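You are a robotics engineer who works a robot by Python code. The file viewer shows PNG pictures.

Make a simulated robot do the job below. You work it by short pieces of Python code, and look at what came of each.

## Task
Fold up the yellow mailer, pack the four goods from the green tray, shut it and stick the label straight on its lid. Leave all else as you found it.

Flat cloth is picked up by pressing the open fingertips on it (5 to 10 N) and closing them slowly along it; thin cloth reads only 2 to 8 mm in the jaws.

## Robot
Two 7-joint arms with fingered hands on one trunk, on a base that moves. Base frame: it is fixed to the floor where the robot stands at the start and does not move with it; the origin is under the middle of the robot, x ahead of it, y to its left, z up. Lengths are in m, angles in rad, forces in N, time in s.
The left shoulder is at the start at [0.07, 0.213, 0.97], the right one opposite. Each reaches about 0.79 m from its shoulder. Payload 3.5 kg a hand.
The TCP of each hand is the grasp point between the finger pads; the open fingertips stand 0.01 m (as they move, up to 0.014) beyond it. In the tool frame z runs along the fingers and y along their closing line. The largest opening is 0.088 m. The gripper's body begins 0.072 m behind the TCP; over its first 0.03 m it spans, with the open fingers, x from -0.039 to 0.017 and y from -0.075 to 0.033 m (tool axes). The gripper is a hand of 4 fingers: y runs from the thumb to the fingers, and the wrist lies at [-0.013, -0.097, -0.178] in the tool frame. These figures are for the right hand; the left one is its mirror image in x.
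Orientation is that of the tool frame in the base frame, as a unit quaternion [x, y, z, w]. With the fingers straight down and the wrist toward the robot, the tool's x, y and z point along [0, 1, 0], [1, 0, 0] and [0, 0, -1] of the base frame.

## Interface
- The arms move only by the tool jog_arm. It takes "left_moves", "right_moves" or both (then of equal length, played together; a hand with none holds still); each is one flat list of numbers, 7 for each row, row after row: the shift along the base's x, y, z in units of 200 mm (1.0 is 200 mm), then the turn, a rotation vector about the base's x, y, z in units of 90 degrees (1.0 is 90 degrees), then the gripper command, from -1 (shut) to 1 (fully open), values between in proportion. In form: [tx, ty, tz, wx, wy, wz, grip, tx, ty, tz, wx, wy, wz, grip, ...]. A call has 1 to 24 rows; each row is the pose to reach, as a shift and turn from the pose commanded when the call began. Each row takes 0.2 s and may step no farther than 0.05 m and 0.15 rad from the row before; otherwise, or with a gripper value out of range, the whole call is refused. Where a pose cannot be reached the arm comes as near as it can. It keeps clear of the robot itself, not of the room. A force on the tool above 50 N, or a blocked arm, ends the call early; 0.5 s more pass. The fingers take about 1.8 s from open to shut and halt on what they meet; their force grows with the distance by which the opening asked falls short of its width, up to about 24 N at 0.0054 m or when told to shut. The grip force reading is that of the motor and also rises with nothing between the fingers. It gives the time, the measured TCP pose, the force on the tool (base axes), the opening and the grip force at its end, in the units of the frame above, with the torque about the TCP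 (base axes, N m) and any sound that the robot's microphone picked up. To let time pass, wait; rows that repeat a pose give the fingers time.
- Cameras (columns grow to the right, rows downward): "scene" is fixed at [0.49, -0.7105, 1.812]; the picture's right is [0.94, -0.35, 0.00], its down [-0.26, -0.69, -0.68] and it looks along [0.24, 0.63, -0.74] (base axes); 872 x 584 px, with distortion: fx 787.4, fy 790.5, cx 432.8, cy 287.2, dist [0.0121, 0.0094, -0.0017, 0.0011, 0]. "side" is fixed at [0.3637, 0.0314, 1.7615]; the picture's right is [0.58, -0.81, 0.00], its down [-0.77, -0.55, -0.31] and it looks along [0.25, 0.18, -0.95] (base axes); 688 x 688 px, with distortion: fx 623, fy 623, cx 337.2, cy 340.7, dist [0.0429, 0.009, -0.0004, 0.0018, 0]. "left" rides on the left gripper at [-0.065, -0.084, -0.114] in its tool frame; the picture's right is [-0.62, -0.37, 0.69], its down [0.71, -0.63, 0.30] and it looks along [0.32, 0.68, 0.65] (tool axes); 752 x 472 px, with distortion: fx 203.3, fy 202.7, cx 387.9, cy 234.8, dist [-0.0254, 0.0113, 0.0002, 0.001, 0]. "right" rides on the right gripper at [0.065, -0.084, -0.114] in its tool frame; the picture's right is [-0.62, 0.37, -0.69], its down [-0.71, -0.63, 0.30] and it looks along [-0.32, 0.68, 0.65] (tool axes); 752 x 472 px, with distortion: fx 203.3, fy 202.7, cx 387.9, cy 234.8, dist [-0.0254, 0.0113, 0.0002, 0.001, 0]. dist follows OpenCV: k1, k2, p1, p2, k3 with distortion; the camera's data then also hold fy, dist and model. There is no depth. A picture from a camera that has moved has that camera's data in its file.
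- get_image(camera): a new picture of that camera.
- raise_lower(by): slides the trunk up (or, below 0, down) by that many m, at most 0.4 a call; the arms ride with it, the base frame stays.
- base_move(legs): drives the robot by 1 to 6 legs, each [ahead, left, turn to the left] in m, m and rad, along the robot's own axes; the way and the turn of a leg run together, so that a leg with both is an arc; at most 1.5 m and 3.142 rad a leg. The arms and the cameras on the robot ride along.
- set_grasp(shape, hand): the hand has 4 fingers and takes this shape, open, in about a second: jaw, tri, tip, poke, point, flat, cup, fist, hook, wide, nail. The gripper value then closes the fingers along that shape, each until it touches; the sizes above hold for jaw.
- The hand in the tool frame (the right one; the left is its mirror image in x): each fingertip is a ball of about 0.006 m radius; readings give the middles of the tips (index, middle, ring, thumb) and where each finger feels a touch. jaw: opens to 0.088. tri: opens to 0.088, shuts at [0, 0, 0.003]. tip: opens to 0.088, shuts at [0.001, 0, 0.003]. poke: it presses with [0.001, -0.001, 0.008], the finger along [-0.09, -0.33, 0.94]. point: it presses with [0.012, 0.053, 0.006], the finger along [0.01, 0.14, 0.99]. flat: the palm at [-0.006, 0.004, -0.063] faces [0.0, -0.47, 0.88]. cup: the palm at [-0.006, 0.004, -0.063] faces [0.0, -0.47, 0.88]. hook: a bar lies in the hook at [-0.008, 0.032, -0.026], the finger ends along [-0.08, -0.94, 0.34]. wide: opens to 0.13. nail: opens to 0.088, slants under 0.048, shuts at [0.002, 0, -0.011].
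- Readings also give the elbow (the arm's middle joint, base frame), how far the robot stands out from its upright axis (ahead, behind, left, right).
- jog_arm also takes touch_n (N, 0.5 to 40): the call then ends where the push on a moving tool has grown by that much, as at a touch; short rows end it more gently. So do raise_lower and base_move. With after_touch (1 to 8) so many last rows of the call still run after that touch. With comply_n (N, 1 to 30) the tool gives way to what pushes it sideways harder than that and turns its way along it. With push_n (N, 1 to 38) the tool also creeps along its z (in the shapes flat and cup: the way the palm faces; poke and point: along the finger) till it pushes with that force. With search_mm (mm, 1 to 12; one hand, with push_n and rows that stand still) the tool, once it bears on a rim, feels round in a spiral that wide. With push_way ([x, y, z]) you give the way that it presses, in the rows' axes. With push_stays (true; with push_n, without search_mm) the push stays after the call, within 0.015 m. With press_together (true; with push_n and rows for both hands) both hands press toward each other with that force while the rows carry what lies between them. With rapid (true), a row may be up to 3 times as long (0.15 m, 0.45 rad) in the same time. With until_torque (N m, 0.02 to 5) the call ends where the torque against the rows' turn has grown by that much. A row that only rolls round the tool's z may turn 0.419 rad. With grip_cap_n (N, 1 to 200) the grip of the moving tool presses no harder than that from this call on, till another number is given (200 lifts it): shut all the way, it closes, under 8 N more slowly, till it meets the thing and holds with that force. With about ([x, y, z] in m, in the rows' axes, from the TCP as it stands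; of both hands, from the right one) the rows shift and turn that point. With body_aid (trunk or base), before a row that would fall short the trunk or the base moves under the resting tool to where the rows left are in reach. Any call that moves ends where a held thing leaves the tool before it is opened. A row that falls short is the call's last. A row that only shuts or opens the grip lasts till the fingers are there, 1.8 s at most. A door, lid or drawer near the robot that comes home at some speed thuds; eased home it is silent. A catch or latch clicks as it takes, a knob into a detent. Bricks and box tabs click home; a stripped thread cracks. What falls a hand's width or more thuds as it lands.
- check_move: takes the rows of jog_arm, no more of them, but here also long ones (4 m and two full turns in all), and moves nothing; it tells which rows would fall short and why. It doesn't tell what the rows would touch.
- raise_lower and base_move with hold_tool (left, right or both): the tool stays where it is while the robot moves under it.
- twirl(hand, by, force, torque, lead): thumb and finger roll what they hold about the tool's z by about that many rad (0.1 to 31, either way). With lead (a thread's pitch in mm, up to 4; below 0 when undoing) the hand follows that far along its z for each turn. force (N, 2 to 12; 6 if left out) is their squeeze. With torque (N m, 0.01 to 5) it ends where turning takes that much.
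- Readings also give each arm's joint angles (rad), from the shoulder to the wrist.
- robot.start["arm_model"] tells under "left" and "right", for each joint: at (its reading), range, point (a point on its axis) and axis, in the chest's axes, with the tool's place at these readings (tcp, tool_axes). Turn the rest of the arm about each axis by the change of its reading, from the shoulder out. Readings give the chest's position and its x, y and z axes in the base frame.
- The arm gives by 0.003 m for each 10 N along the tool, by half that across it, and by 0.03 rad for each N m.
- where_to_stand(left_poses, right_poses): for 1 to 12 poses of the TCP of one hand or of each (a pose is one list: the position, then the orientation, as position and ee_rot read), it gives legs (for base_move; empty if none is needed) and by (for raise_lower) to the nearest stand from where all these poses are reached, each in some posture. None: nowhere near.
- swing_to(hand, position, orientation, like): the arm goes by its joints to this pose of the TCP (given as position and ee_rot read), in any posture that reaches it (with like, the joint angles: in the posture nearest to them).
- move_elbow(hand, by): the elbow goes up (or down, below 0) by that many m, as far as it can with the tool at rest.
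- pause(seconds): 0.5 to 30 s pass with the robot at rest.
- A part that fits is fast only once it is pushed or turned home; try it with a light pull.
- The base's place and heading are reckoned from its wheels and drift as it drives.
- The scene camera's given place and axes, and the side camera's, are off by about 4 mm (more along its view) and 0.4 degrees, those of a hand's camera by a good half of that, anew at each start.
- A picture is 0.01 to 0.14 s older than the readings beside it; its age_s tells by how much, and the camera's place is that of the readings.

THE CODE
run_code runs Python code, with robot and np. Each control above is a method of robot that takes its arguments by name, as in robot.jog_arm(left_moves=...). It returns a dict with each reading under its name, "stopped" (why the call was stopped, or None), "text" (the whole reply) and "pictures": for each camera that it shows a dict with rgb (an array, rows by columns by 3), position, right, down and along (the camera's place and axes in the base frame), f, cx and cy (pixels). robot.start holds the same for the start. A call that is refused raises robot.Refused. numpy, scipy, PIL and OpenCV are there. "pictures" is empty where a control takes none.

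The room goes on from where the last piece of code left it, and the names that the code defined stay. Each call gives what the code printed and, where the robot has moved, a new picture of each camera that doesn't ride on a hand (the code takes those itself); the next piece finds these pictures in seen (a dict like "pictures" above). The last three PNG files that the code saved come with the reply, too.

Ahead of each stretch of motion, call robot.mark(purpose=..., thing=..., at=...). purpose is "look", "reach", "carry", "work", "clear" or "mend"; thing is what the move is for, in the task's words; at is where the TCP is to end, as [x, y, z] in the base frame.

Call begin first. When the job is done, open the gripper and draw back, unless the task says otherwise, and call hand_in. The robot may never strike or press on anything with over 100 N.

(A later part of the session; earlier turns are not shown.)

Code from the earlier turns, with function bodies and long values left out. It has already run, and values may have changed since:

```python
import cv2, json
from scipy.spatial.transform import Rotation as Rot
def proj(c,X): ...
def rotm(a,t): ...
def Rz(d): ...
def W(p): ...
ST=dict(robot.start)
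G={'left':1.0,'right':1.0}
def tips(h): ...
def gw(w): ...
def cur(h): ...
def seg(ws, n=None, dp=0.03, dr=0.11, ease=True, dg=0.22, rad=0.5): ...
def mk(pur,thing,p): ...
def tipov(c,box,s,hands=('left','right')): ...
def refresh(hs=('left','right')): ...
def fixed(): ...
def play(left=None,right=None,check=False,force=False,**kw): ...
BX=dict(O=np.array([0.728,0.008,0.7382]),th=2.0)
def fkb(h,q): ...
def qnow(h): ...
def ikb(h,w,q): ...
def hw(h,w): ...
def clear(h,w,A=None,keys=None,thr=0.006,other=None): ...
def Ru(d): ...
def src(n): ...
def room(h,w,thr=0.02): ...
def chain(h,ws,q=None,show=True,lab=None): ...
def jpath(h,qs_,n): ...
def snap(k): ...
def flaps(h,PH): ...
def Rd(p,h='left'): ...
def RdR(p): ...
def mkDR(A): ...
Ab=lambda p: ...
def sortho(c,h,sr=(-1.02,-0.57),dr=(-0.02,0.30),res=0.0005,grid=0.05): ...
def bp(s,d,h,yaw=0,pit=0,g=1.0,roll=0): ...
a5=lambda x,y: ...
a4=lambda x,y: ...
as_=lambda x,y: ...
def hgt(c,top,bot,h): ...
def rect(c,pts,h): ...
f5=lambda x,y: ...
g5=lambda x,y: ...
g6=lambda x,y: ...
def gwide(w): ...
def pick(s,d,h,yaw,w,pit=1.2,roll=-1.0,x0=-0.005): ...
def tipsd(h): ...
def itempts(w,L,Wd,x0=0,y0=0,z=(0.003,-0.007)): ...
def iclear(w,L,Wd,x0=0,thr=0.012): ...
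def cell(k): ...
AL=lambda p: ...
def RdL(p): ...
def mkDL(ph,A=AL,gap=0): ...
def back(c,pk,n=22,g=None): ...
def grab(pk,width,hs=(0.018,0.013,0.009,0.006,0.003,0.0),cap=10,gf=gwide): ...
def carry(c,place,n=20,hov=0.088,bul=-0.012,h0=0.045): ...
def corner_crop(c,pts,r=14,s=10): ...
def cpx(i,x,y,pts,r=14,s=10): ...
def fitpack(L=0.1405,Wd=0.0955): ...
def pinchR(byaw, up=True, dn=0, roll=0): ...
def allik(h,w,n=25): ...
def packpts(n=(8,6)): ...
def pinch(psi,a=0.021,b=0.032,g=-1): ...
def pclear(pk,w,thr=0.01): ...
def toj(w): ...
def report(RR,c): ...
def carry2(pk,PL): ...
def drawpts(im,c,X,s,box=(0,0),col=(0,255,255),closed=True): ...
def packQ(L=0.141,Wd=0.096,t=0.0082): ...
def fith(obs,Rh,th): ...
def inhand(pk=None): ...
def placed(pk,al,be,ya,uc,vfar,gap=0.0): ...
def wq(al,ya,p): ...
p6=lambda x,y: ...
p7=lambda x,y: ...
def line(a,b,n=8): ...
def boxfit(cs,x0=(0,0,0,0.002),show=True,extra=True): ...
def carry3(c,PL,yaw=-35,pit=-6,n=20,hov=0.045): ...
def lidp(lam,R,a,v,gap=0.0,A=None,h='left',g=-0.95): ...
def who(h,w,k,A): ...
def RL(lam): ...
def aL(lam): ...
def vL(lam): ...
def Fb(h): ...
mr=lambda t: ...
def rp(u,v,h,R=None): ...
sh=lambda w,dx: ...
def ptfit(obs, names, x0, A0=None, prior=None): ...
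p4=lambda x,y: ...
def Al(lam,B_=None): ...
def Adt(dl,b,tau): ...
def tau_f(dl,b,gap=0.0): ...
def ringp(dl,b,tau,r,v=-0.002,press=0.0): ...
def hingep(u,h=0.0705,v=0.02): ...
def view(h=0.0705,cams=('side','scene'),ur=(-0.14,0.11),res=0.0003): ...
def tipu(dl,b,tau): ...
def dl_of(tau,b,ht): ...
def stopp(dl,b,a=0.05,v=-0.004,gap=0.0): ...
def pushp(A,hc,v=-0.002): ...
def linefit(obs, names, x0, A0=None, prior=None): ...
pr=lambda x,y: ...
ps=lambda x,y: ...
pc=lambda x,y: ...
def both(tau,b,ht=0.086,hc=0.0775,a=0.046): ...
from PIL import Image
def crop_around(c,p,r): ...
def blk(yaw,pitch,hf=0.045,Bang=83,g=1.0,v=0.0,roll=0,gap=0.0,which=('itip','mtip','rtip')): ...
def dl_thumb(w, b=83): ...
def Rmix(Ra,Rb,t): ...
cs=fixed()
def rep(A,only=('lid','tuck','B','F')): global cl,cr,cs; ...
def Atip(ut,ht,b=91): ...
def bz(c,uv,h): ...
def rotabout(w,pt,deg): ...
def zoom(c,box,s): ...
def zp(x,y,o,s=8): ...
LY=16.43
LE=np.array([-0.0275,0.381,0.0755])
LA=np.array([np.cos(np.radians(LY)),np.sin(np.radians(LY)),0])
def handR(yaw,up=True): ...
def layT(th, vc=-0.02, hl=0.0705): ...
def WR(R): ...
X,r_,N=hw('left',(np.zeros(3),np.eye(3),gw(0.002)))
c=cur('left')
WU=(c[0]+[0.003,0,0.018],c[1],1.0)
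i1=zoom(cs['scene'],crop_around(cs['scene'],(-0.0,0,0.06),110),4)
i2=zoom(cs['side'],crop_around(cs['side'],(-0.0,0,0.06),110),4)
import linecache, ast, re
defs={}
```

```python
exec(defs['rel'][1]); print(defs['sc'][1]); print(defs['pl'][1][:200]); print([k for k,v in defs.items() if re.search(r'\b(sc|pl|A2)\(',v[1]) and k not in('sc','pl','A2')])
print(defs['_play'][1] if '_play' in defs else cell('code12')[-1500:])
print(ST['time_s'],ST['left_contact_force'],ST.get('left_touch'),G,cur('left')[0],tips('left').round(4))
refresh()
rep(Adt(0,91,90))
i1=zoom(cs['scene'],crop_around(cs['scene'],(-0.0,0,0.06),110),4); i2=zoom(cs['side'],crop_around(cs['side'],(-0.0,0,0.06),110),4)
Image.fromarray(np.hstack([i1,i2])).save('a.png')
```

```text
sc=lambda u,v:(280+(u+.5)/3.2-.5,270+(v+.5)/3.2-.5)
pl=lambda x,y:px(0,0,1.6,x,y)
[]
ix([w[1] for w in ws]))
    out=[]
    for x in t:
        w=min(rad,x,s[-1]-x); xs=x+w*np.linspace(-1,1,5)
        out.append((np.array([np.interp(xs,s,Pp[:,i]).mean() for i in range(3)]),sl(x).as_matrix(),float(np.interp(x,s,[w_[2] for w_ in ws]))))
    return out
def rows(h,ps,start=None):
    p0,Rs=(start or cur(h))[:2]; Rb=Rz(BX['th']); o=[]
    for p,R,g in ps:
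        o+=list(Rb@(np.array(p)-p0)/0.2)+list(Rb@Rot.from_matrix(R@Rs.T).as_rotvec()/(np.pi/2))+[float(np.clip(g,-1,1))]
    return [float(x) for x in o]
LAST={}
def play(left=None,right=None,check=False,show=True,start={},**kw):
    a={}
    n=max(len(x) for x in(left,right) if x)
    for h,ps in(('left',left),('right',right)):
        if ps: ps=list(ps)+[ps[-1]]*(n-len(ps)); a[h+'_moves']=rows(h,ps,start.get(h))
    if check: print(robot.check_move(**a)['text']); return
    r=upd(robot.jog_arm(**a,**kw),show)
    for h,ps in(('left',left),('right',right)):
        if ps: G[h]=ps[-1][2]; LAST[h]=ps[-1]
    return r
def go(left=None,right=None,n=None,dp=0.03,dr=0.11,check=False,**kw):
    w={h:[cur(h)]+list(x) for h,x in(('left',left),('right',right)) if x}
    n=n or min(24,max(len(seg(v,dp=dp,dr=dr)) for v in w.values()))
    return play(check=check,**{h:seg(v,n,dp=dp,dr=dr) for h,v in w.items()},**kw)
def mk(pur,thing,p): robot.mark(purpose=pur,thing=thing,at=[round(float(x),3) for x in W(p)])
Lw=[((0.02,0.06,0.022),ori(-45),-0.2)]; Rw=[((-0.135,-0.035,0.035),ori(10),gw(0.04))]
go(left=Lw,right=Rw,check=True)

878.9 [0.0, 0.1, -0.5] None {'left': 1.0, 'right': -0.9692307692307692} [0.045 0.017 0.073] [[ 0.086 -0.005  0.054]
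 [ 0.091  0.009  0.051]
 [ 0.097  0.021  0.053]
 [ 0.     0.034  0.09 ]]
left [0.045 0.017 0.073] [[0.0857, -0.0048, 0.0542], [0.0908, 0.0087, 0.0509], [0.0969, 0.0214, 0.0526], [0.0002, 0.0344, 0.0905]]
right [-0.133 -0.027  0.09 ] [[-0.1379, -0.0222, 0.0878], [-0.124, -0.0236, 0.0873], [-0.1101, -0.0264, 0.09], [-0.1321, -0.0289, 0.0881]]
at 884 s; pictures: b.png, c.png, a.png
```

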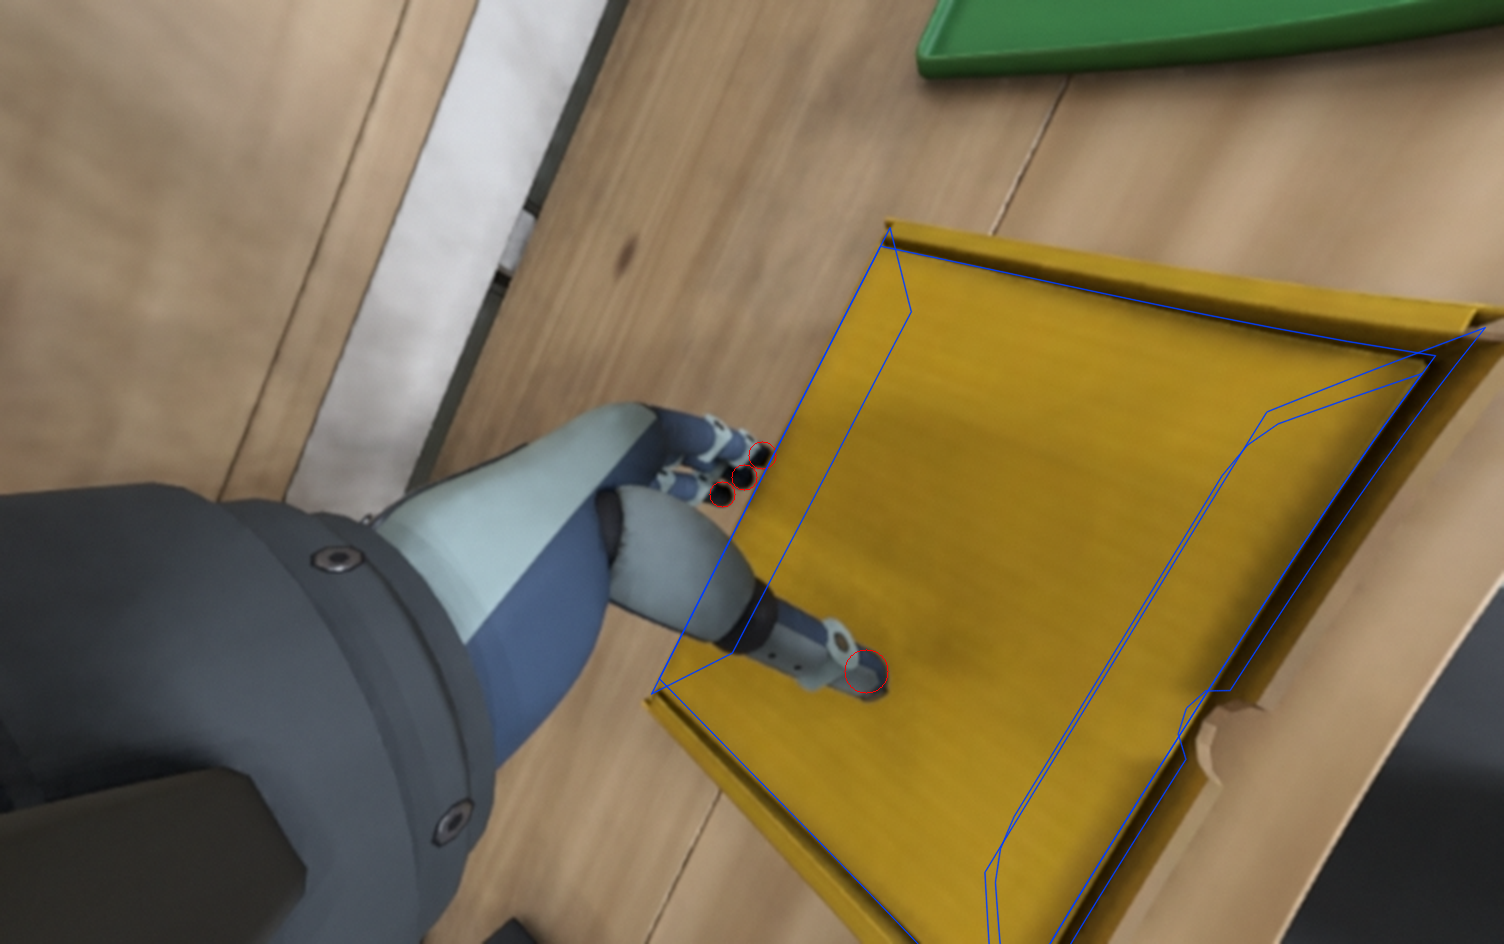

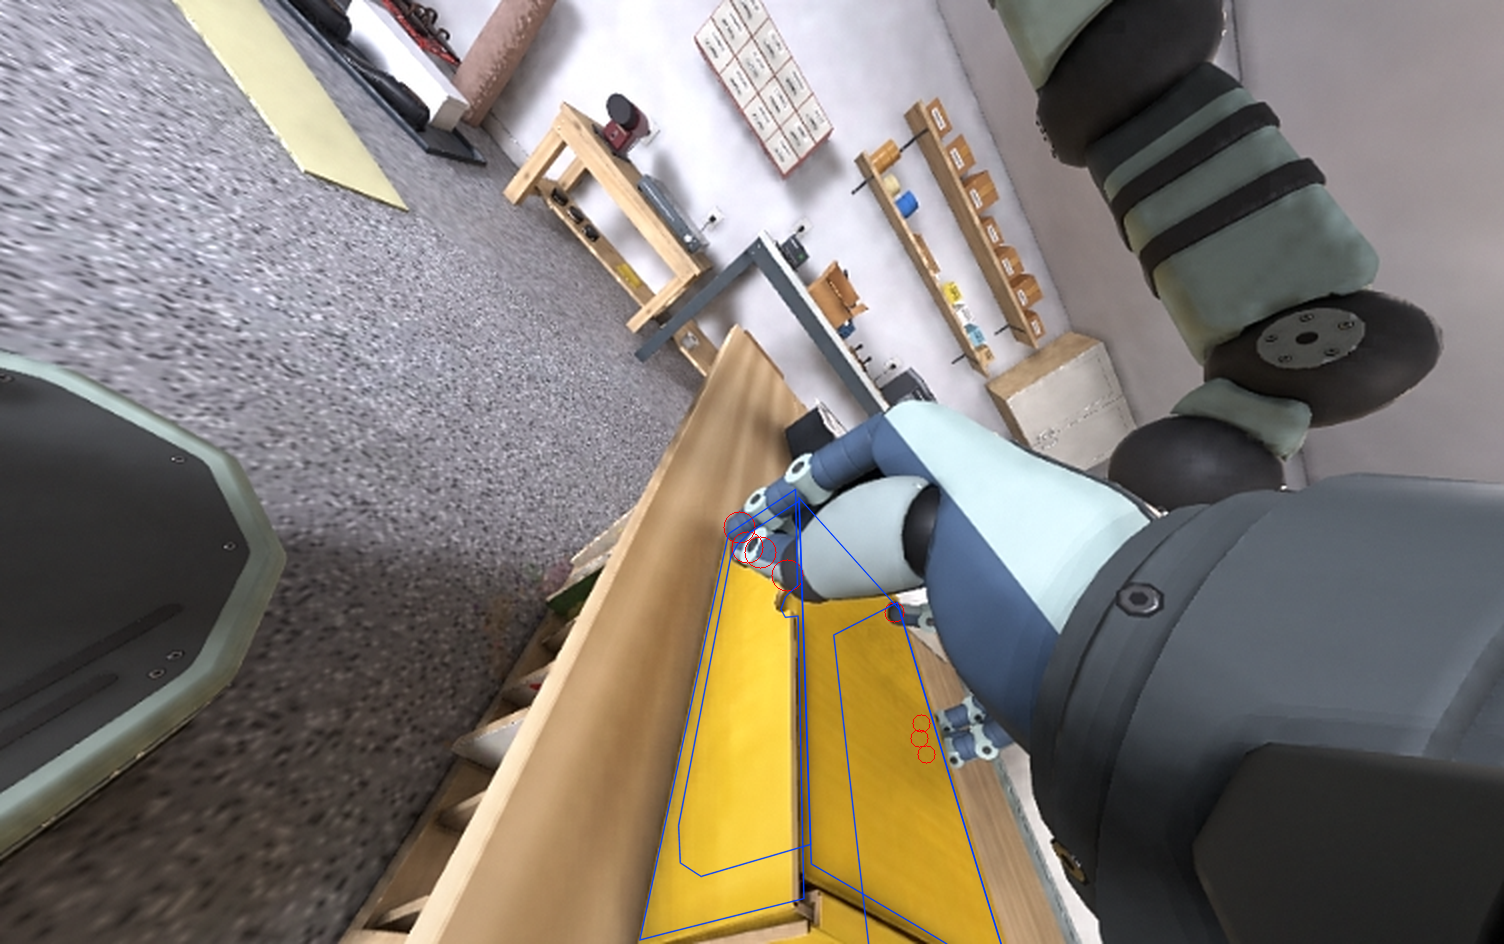

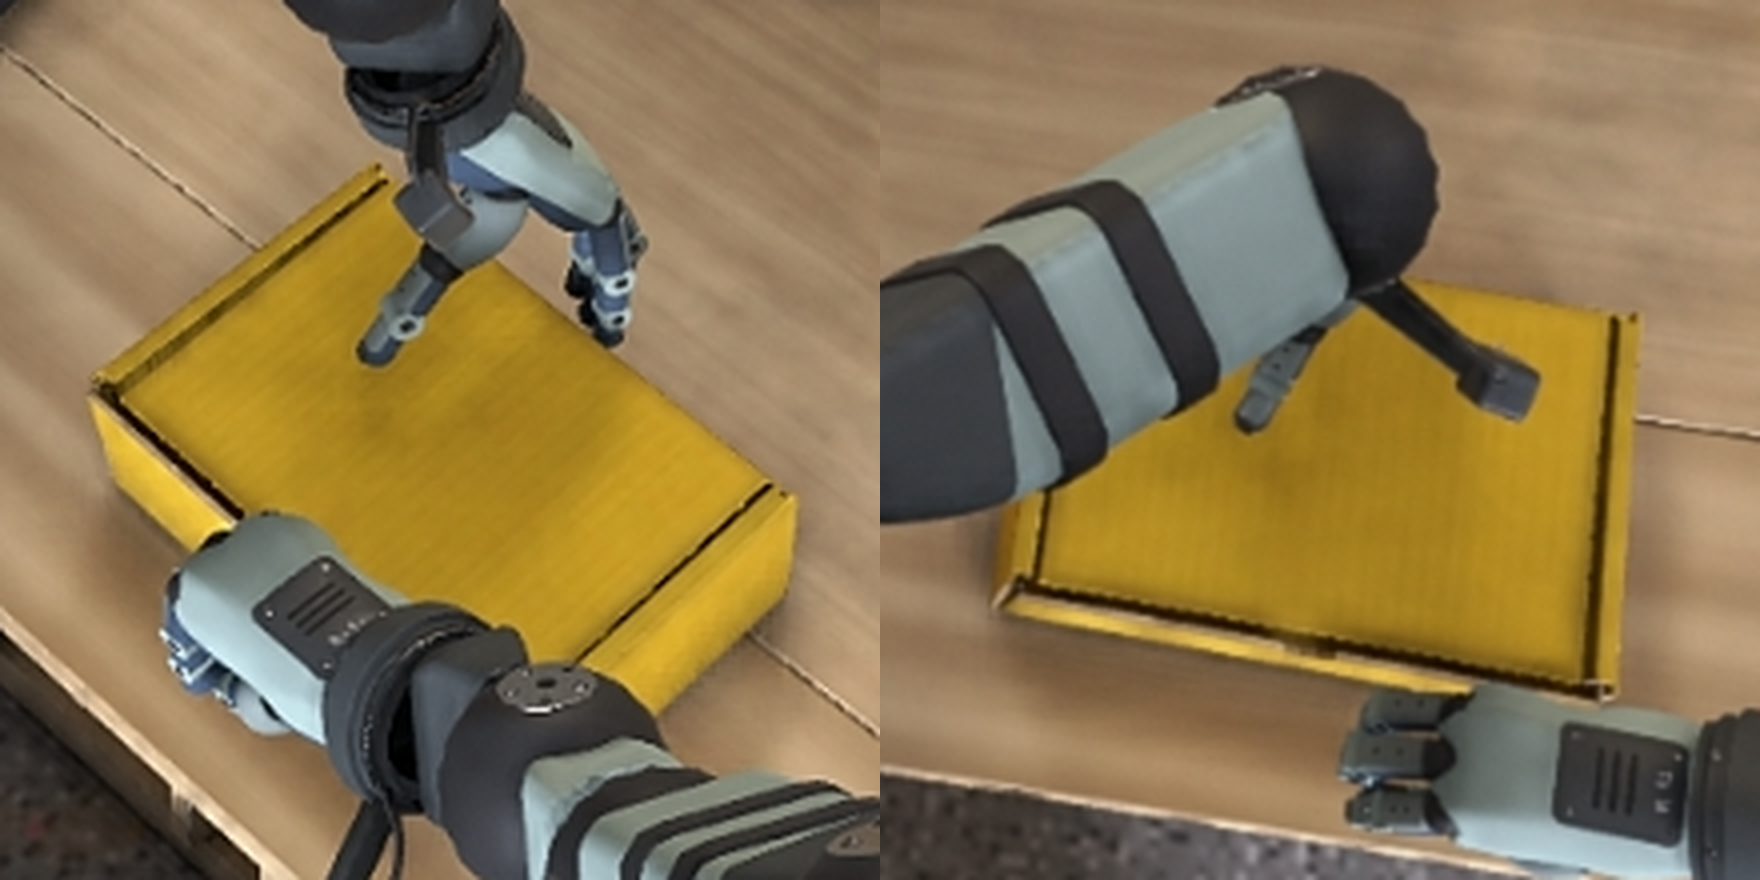

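```python
RELY=-35
RG=handR(LY+RELY); PG=LE+LA*0.012-RG@np.array([0,0,0.003])
WPRE=(PG-LA*0.03-RG[:,2]*0.01+[0,0,0.002],RG,gw(0.03))
q0=qnow('left'); c=cur('left')
qpre=ikb('left',WPRE,np.array([1.3,1.3,1.1,1.95,0,0.2,1.5])); print(np.round(qpre[0],2),qpre[1:]); qpre=qpre[0]
Wup=(c[0]+[0.004,0.012,0.05],c[1],1.0); qup=ikb('left',Wup,q0)[0]; print(np.round(qup,2))
qend=ikb('left',(WPRE[0]+[-0.01,-0.02,0.04],RG,0),qpre)[0]
JP=jpath('left',[q0,qup,qend,qpre],24)
print('total rot',np.degrees(Rot.from_matrix(RG@c[1].T).magnitude()))
prev=c; rt=toj(cur('right'))
for i,(p,R) in enumerate(JP):
    g=np.interp(i,[0,5,18,23],[1,1,gw(0.03),gw(0.03)]); w=(p,R,g)
    print(p.round(3),round(np.linalg.norm(p-prev[0]),3),round(Rot.from_matrix(R@prev[1].T).magnitude(),3),R[:,2].round(2),clear('left',w,Adt(0,91,90),keys=['lid','B','oL','tL','F'],thr=0.02,other=rt),room('left',w,0.03)); prev=w
```

```text
[ 1.36  1.59  1.03  2.05 -0.07  0.18  1.3 ] (np.float64(2.884444029575346e-16), np.float64(2.931864040758999e-16))
[ 1.86  0.05  1.    1.16  0.86 -0.36 -0.66]
total rot 176.01533031327367
[0.045 0.02  0.089] 0.016 0.004 [-0.37  0.   -0.93] ['lid:itip 6', 'B:itip 6'] []
[0.047 0.024 0.106] 0.017 0.001 [-0.37  0.   -0.93] ['lid:itip 15', 'B:itip 15'] []
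[0.049 0.03  0.123] 0.018 0.007 [-0.38 -0.   -0.93] [] []
[0.051 0.044 0.116] 0.016 0.122 [-0.39 -0.09 -0.92] [] []
[0.051 0.059 0.108] 0.017 0.133 [-0.4  -0.19 -0.9 ] [] []
[0.051 0.075 0.101] 0.017 0.145 [-0.39 -0.3  -0.87] ['lid:mtip 16', 'B:mtip 16'] []
[0.05  0.091 0.094] 0.018 0.155 [-0.37 -0.41 -0.83] ['lid:mtip 10', 'B:rtip 9', 'oL:rtip 7', 'tL:rtip 10'] []
[0.047 0.108 0.088] 0.018 0.165 [-0.33 -0.52 -0.79] ['lid:itip 9', 'B:mtip 7', 'oL:mtip 4', 'tL:mtip 9'] []
[0.044 0.125 0.083] 0.019 0.174 [-0.27 -0.62 -0.73] ['B:itip 13', 'oL:itip 11', 'tL:itip 14'] []
[0.039 0.144 0.079] 0.019 0.181 [-0.2  -0.72 -0.67] [] []
[0.034 0.162 0.077] 0.02 0.187 [-0.1  -0.8  -0.59] [] []
[0.028 0.182 0.076] 0.02 0.191 [ 0.02 -0.86 -0.52] [] []
[0.02  0.202 0.076] 0.021 0.193 [ 0.14 -0.89 -0.44] [] []
[0.012 0.222 0.078] 0.022 0.194 [ 0.27 -0.89 -0.36] [] ['disp:palm 25']
[0.003 0.243 0.082] 0.023 0.192 [ 0.4  -0.87 -0.28] [] ['disp:palm 14', 'label:palm 29']
[-0.006  0.263  0.086] 0.023 0.188 [ 0.53 -0.82 -0.22] [] ['disp:ipr2 19', 'label:palm 14']
[-0.017  0.284  0.091] 0.024 0.183 [ 0.64 -0.75 -0.16] [] ['disp:ipip 21', 'label:palm 16']
[-0.028  0.304  0.097] 0.024 0.175 [ 0.74 -0.66 -0.11] [] ['disp:itip 21', 'label:ipr1 19']
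[-0.04   0.323  0.103] 0.023 0.166 [ 0.83 -0.56 -0.06] [] ['disp:itip 28', 'label:idip 17']
[-0.052  0.34   0.109] 0.022 0.156 [ 0.89 -0.45 -0.03] [] ['label:itip 14']
[-0.064  0.356  0.116] 0.021 0.144 [ 0.94 -0.34 -0.01] [] ['label:itip 25']
[-0.063  0.366  0.105] 0.015 0.036 [ 0.95 -0.32 -0.  ] [] ['label:itip 21']
[-0.06   0.374  0.091] 0.017 0.0 [ 0.95 -0.32 -0.  ] [] ['label:itip 17']
[-0.057  0.38   0.077] 0.015 0.004 [ 0.95 -0.32 -0.  ] [] ['label:itip 15']
at 884 s; pictures: none, as the robot has not moved
```

```python
from scipy.interpolate import CubicSpline,PchipInterpolator
def spl(pts,ts,t): return PchipInterpolator(ts,np.array(pts,float))(t)
n=24; tt=np.arange(1,n+1)/n
sm=lambda x:0.55*x+0.45*(0.5-0.5*np.cos(np.pi*x))
Rs_=[fkb('left',qup+(qend-qup)*sm(np.clip((t-0.08)/0.84,0,1)))[1] for t in tt]
e0=c[1]@fkb('left',qup)[1].T; e1=RG@fkb('left',qend)[1].T
Rs_=[Rmix(e0,e1,np.clip(t,0,1))@R for t,R in zip(tt,Rs_)]
Ps_=spl([c[0],c[0]+[0.002,0.008,0.04],(0.025,0.12,0.145),(-0.03,0.26,0.135),WPRE[0]+[-0.008,-0.02,0.02],WPRE[0]],[0,0.12,0.38,0.64,0.88,1],tt)
PL=[(p,R,float(np.interp(t,[0,0.2,0.75,1],[1,1,gw(0.03),gw(0.03)]))) for p,R,t in zip(Ps_,Rs_,tt)]
prev=c; qs=chain('left',PL,show=False)
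for w,q in zip(PL,qs):
    print(w[0].round(3),round(np.linalg.norm(w[0]-prev[0]),3),round(Rot.from_matrix(w[1]@prev[1].T).magnitude(),3),np.round(q,2),clear('left',w,Adt(0,91,90),keys=['lid','B','oL','tL','F'],thr=0.02,other=rt),room('left',w,0.03)); prev=w
play(left=PL,check=True)
```

```text
[0.047 0.019 0.09 ] 0.017 0.0 [ 1.77  0.02  1.02  1.12  0.85 -0.29 -0.68] ['lid:itip 7', 'B:itip 7'] []
[0.047 0.022 0.104] 0.015 0.006 [ 1.83  0.03  0.98  1.15  0.82 -0.34 -0.63] ['lid:itip 14', 'B:itip 14'] []
[0.047 0.026 0.114] 0.011 0.084 [ 1.86  0.06  0.97  1.2   0.79 -0.34 -0.55] [] []
[0.046 0.034 0.122] 0.011 0.1 [ 1.88  0.12  0.97  1.26  0.77 -0.34 -0.45] [] []
[0.044 0.046 0.129] 0.015 0.115 [ 1.9   0.19  0.97  1.33  0.75 -0.32 -0.35] [] []
[0.04  0.062 0.135] 0.017 0.131 [ 1.92  0.28  0.97  1.41  0.72 -0.3  -0.24] [] []
[0.036 0.08  0.14 ] 0.019 0.145 [ 1.93  0.38  0.97  1.5   0.7  -0.27 -0.13] [] []
[0.031 0.099 0.144] 0.02 0.159 [ 1.94  0.49  0.97  1.58  0.67 -0.24 -0.01] [] []
[0.026 0.118 0.145] 0.02 0.17 [ 1.94  0.59  0.98  1.66  0.65 -0.2   0.11] [] []
[0.019 0.137 0.145] 0.02 0.18 [ 1.92  0.71  0.99  1.73  0.63 -0.15  0.22] [] []
[0.011 0.159 0.144] 0.024 0.188 [ 1.91  0.83  1.    1.81  0.62 -0.1   0.34] [] []
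[0.002 0.183 0.142] 0.026 0.193 [ 1.89  0.96  1.01  1.89  0.6  -0.06  0.45] [] []
[-0.009  0.207  0.141] 0.026 0.195 [ 1.86  1.09  1.02  1.96  0.58 -0.01  0.55] [] []
[-0.018  0.231  0.138] 0.026 0.195 [1.83 1.22 1.03 2.02 0.55 0.02 0.65] [] []
[-0.027  0.253  0.136] 0.024 0.191 [1.8  1.33 1.03 2.07 0.51 0.06 0.76] [] []
[-0.035  0.273  0.133] 0.022 0.184 [1.77 1.42 1.03 2.1  0.46 0.09 0.86] [] []
[-0.043  0.293  0.128] 0.022 0.175 [1.73 1.5  1.01 2.13 0.4  0.12 0.94] [] []
[-0.051  0.313  0.121] 0.022 0.163 [1.7  1.57 0.99 2.15 0.32 0.14 1.02] [] []
[-0.058  0.331  0.113] 0.021 0.149 [1.67 1.62 0.95 2.16 0.24 0.16 1.09] [] ['label:itip 24']
[-0.063  0.347  0.106] 0.018 0.134 [1.64 1.64 0.92 2.15 0.16 0.18 1.16] [] ['label:itip 20']
[-0.065  0.359  0.098] 0.014 0.117 [1.61 1.65 0.88 2.15 0.07 0.2  1.22] [] ['label:itip 23']
[-0.064  0.368  0.092] 0.011 0.099 [ 1.59  1.64  0.85  2.13 -0.01  0.22  1.29] [] ['label:itip 22']
[-0.062  0.375  0.085] 0.01 0.007 [ 1.58  1.62  0.83  2.09 -0.04  0.2   1.29] [] ['label:itip 19']
[-0.057  0.38   0.077] 0.01 0.0 [ 1.57  1.59  0.82  2.05 -0.07  0.18  1.3 ] [] ['label:itip 15']
in reach
at 887 s; pictures: scene, side
```

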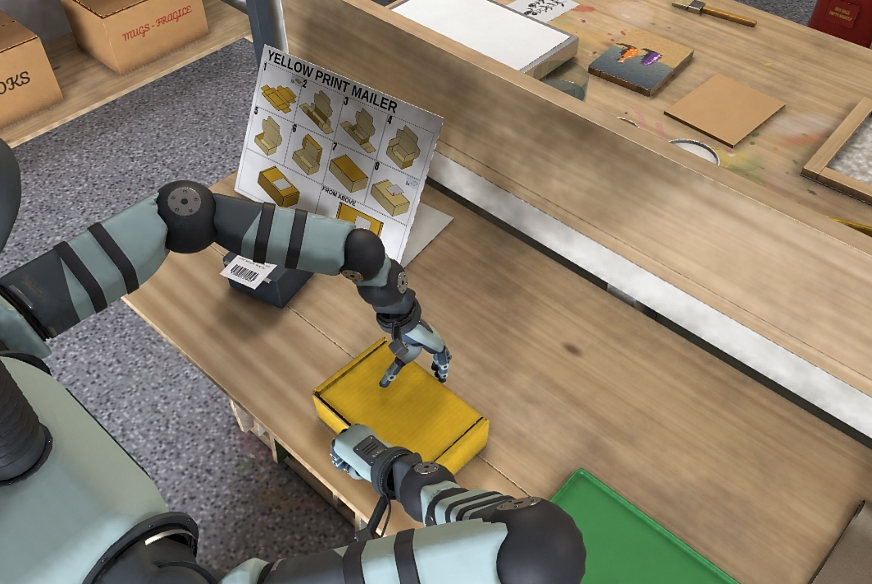

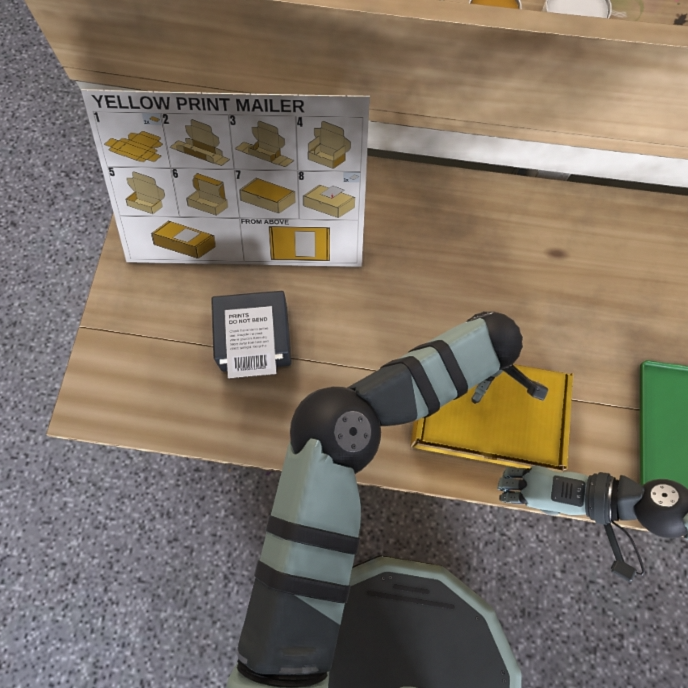

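```python
mk('reach','label',PG)
r=play(left=PL,rapid=True)
cs=fixed(); cl=snap('left')
print(cur('left')[0].round(4),WPRE[0].round(4),tips('left').round(4))
def lab_pts(Rl,pl_): return np.array([pl_+Rl@np.array(x) for x in((0,0.0383,0),(0.115,0.0383,0),(0.115,-0.0383,0),(0,-0.0383,0))])
def drawlab(c,box,s,Rl,pl_,hands=('left',)):
    im=tipov(c,box,s,hands); X=lab_pts(Rl,pl_); X=np.vstack([np.linspace(a,b,12) for a,b in zip(X,np.roll(X,-1,0))])
    uv=(proj(c,np.array([W(x) for x in X]))-box[:2]+.5)*s
    for i in range(len(uv)-1): cv2.line(im,tuple(int(x*16) for x in uv[i]),tuple(int(x*16) for x in uv[i+1]),(255,0,0),1,cv2.LINE_AA,4)
    return im
Image.fromarray(drawlab(cl,(0,0,752,472),2,Rz(LY),LE)).save('a.png')
Image.fromarray(np.hstack([drawlab(cs[k],crop_around(cs[k],LE,70),6,Rz(LY),LE) for k in('scene','side')])).save('b.png')
```

```text
t 893.6 stopped: None
  l box [-0.057  0.38   0.078] F [ 0.8 -1.1 -0.1] w 0.0284 gf 0.1 q [1.19, 1.592, 1.194, 2.065, -0.075, 0.187, 1.306]
  r box [-0.133 -0.025  0.09 ] F [-0.3  0.3 -0.3] w 0.0 gf 9.7 q [1.918, 0.705, 0.426, 2.107, -0.363, -0.206, -1.89]
[-0.057  0.38   0.078] [-0.057  0.38   0.077] [[-0.053  0.383  0.057]
 [-0.057  0.37   0.057]
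 [-0.065  0.357  0.057]
 [-0.054  0.379  0.101]]
at 894 s; pictures: scene, side, a.png, b.png
```

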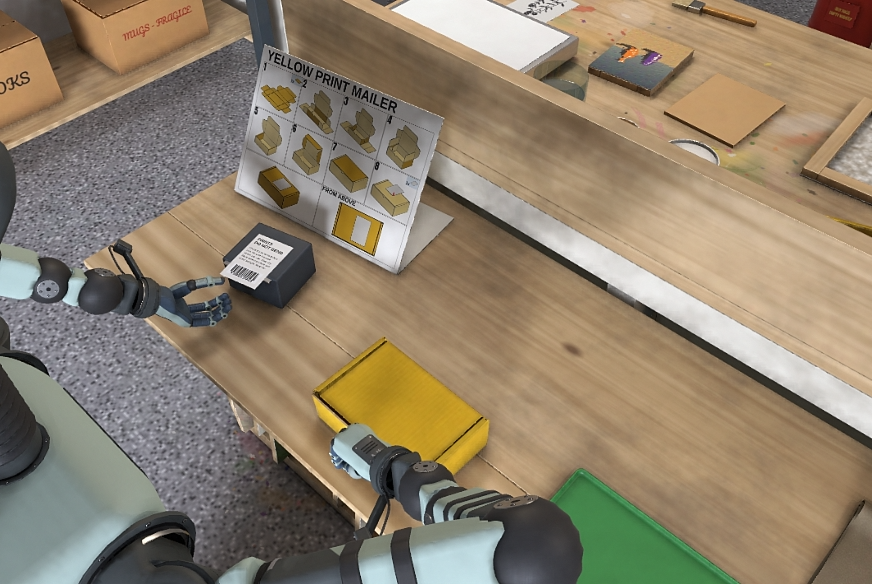

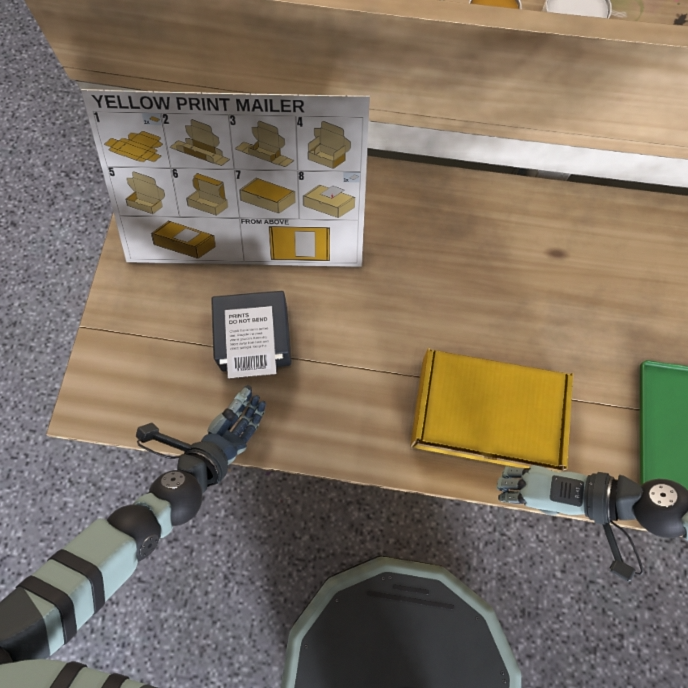

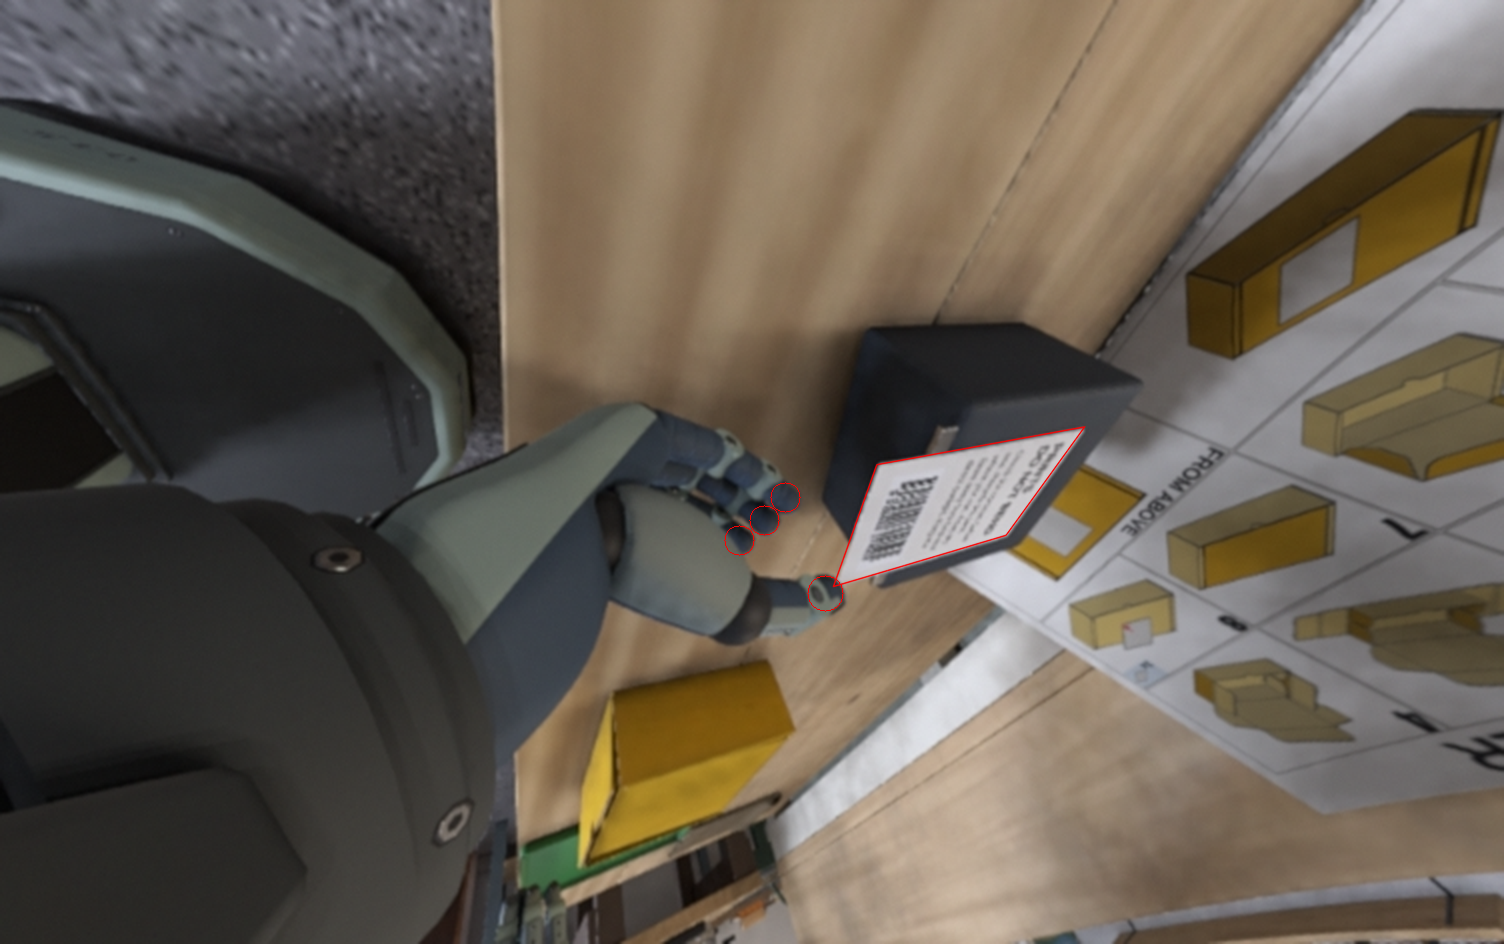

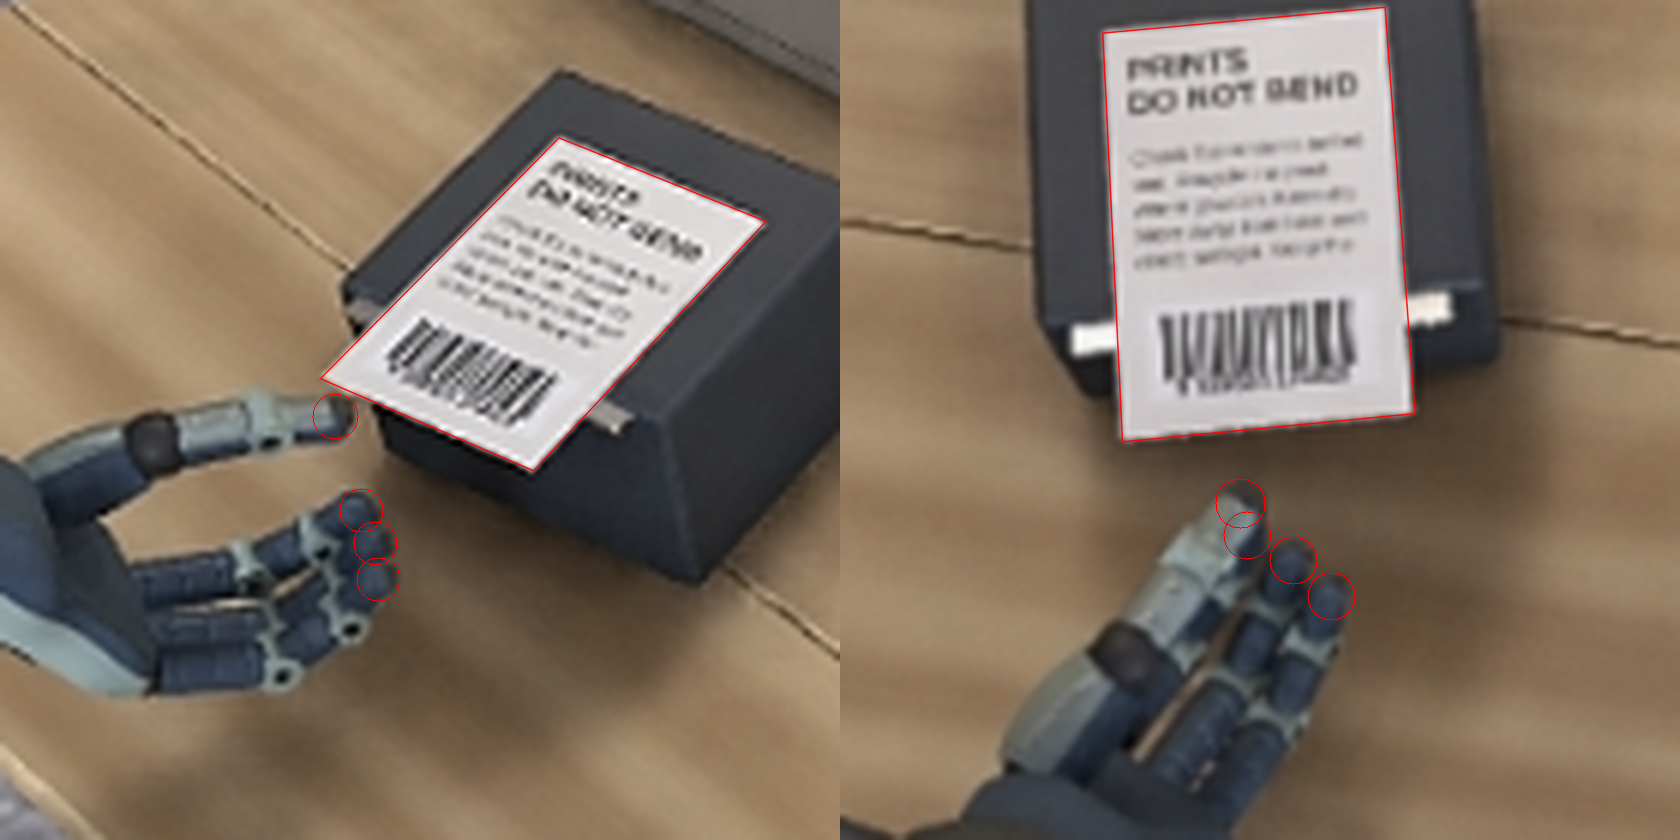

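```python
c=cur('left')
WG=(PG+[0,0,0.0002],RG,gw(0.012))
PL=seg([(c[0],RG,gw(0.03)),(PG-LA*0.015+[0,0,0.0005],RG,gw(0.022)),WG],n=8)+[(WG[0],RG,gw(0.006)),(WG[0],RG,gw(0.002)),(WG[0],RG,-1.0)]
mk('reach','label',PG)
r=play(left=PL,grip_cap_n=12)
cs=fixed(); cl=snap('left')
print(cur('left')[0].round(4),tips('left').round(4))
Image.fromarray(drawlab(cl,(300,150,600,380),4,Rz(LY),LE)).save('a.png')
Image.fromarray(np.hstack([drawlab(cs[k],crop_around(cs[k],LE+LA*0.03,70),6,Rz(LY),LE) for k in('scene','side')])).save('b.png')
```

```text
t 897.2 stopped: None
  l box [-0.019  0.385  0.075] F [ 0.3  1.5 -1.1] w 0.0 gf 12.4 q [1.236, 1.491, 1.216, 1.943, -0.017, 0.162, 1.37]
  r box [-0.133 -0.025  0.09 ] F [ 0.  -0.2 -0.7] w 0.0 gf 9.4 q [1.918, 0.705, 0.426, 2.107, -0.363, -0.206, -1.89]
  | left_mean force: [-0.13, -0.09, 0.18]
  | left_touch: [[-0.0056, 0.0013, 0.0034], [0.0098, 0.0015, 0.0028], [0.0202, -0.0011, 0.0042], [-0.0002, 0.001, 0.0024]]
  | right_mean force: [-0.19, 0.03, 0.15]
[-0.019  0.386  0.075] [[-0.012  0.388  0.071]
 [-0.019  0.376  0.069]
 [-0.025  0.364  0.074]
 [-0.017  0.385  0.08 ]]
at 897 s; pictures: scene, side, a.png, b.png
```

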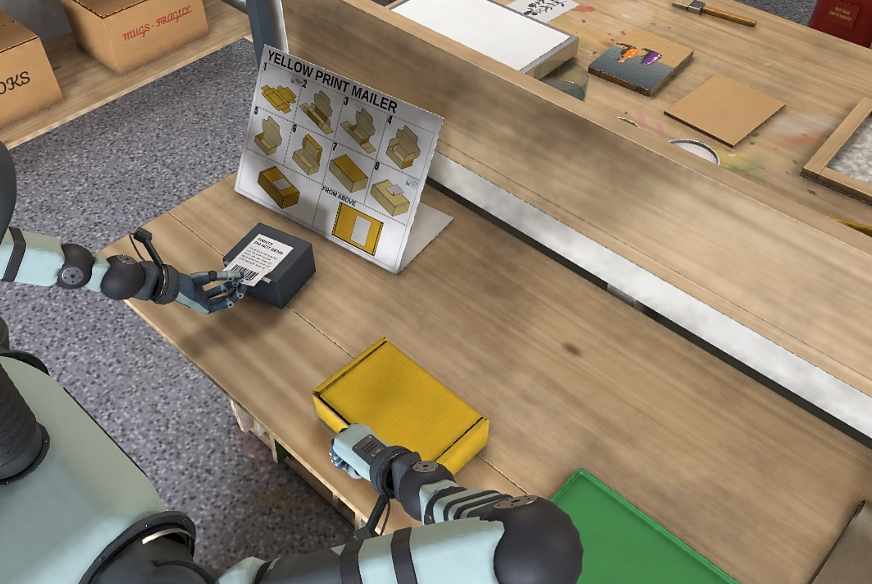

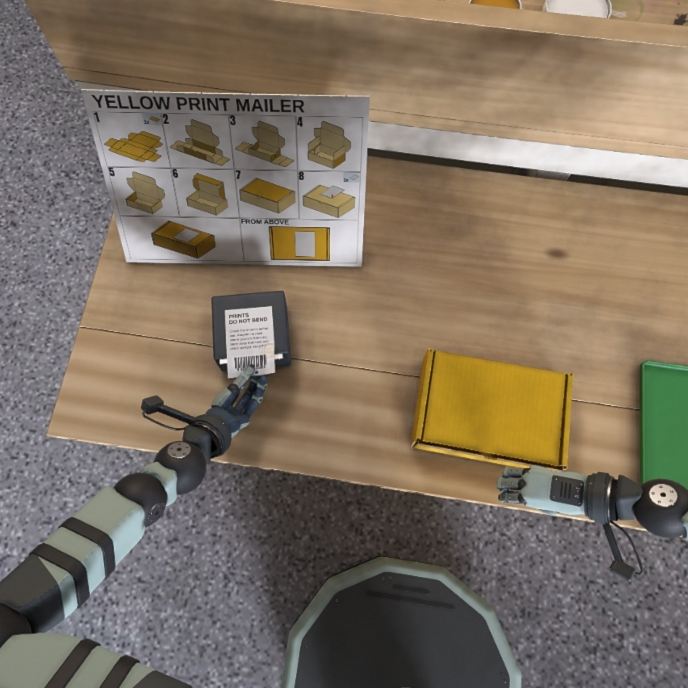

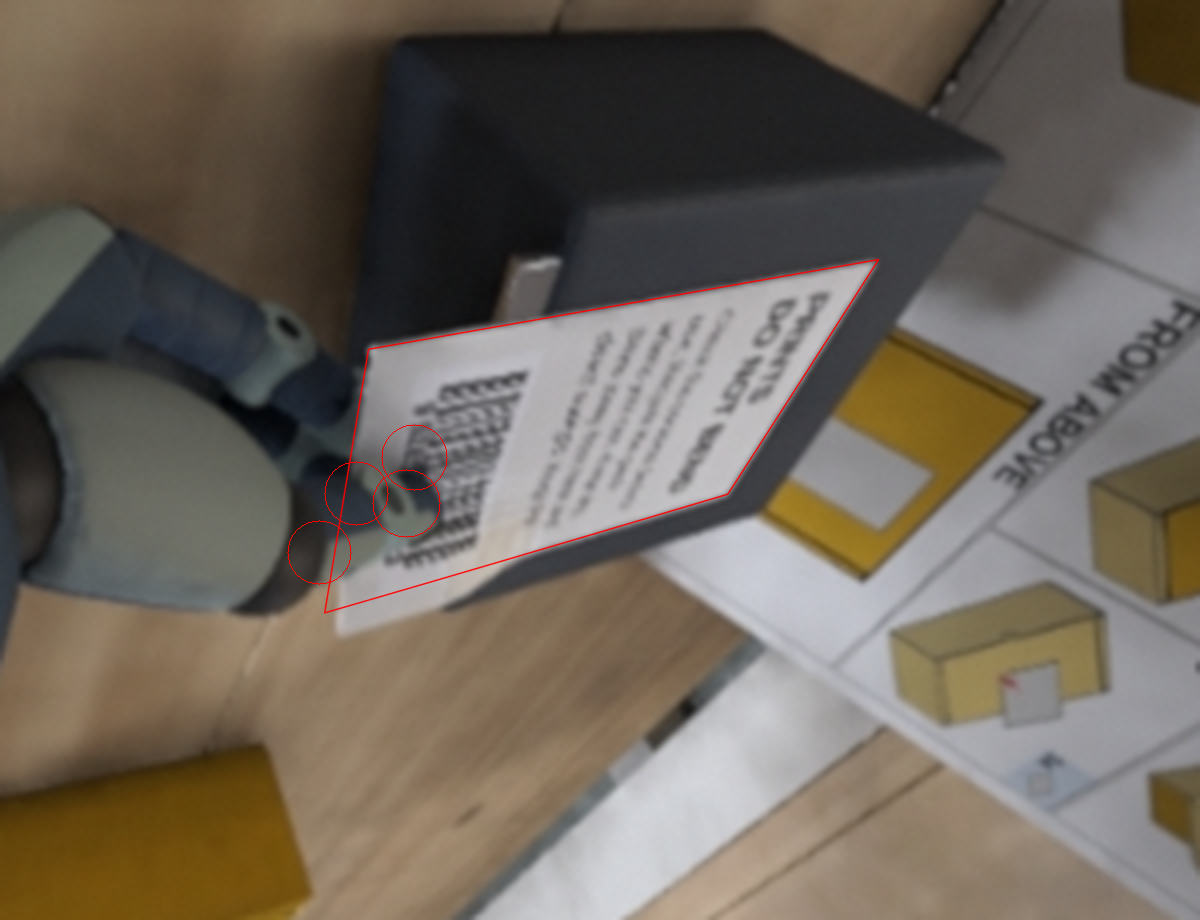

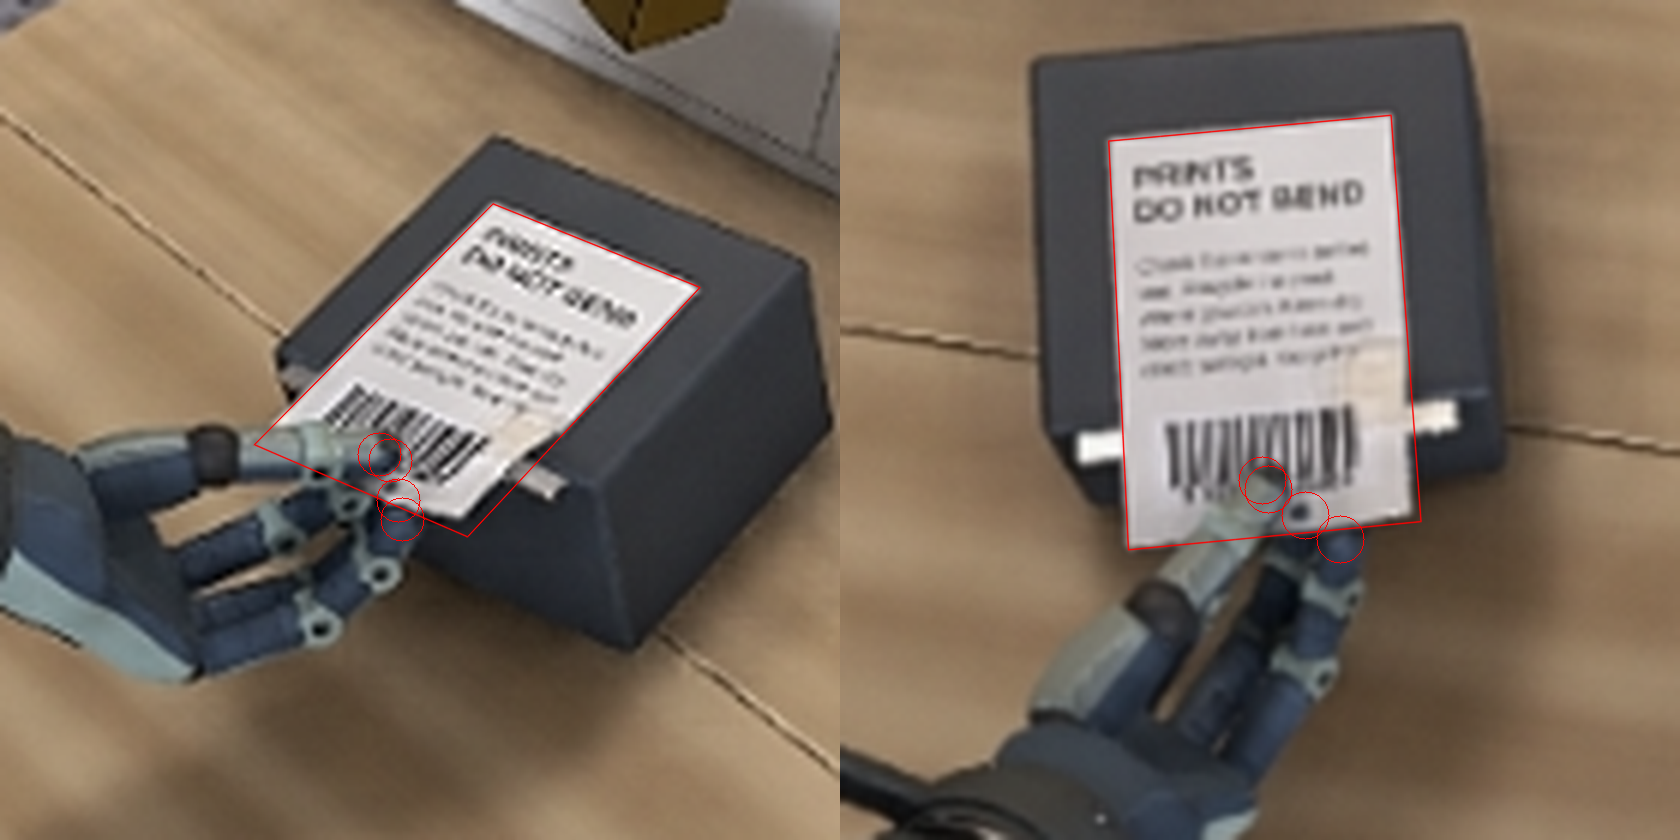

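```python
c=cur('left'); LAT=np.array([-LA[1],LA[0],0])
def pitched(deg): return rotm(LAT,np.radians(deg))@RG
ws=[(c[0],RG,-1.0),(c[0]+[0,0,0.008],pitched(4),-1.0),(c[0]+LA*0.006+[0,0,0.03],pitched(15),-1.0),(c[0]+LA*0.011+[0,0,0.05],pitched(20),-1.0)]
PL=seg(ws,n=12)
mk('carry','label',ws[-1][0])
r=play(left=PL,touch_n=4)
cs=fixed(); cl=snap('left')
print(cur('left')[0].round(4),tips('left').round(4))
Image.fromarray(zoom(cl,(300,150,600,380),4)).save('a.png')
Image.fromarray(np.hstack([zoom(cs[k],crop_around(cs[k],LE+LA*0.03+[0,0,0.02],70),6) for k in('scene','side')])).save('b.png')
```

```text
t 900.2 stopped: None
  l box [-0.009  0.39   0.125] F [ 0.7  0.6 -0.3] w 0.0 gf 12.1 q [1.532, 1.461, 1.41, 1.881, 0.73, -0.061, 1.714]
  r box [-0.133 -0.025  0.09 ] F [-0.5  0.3 -0.3] w 0.0 gf 9.9 q [1.918, 0.705, 0.426, 2.108, -0.363, -0.204, -1.89]
  | left_touch: [[-0.0047, 0.0009, 0.0032], [0.0092, 0.001, 0.0015], -, [-0.0001, 0.0009, 0.0021]]
[-0.009  0.39   0.125] [[-0.006  0.393  0.12 ]
 [-0.01   0.38   0.122]
 [-0.015  0.367  0.13 ]
 [-0.006  0.389  0.128]]
at 900 s; pictures: scene, side, a.png, b.png
```

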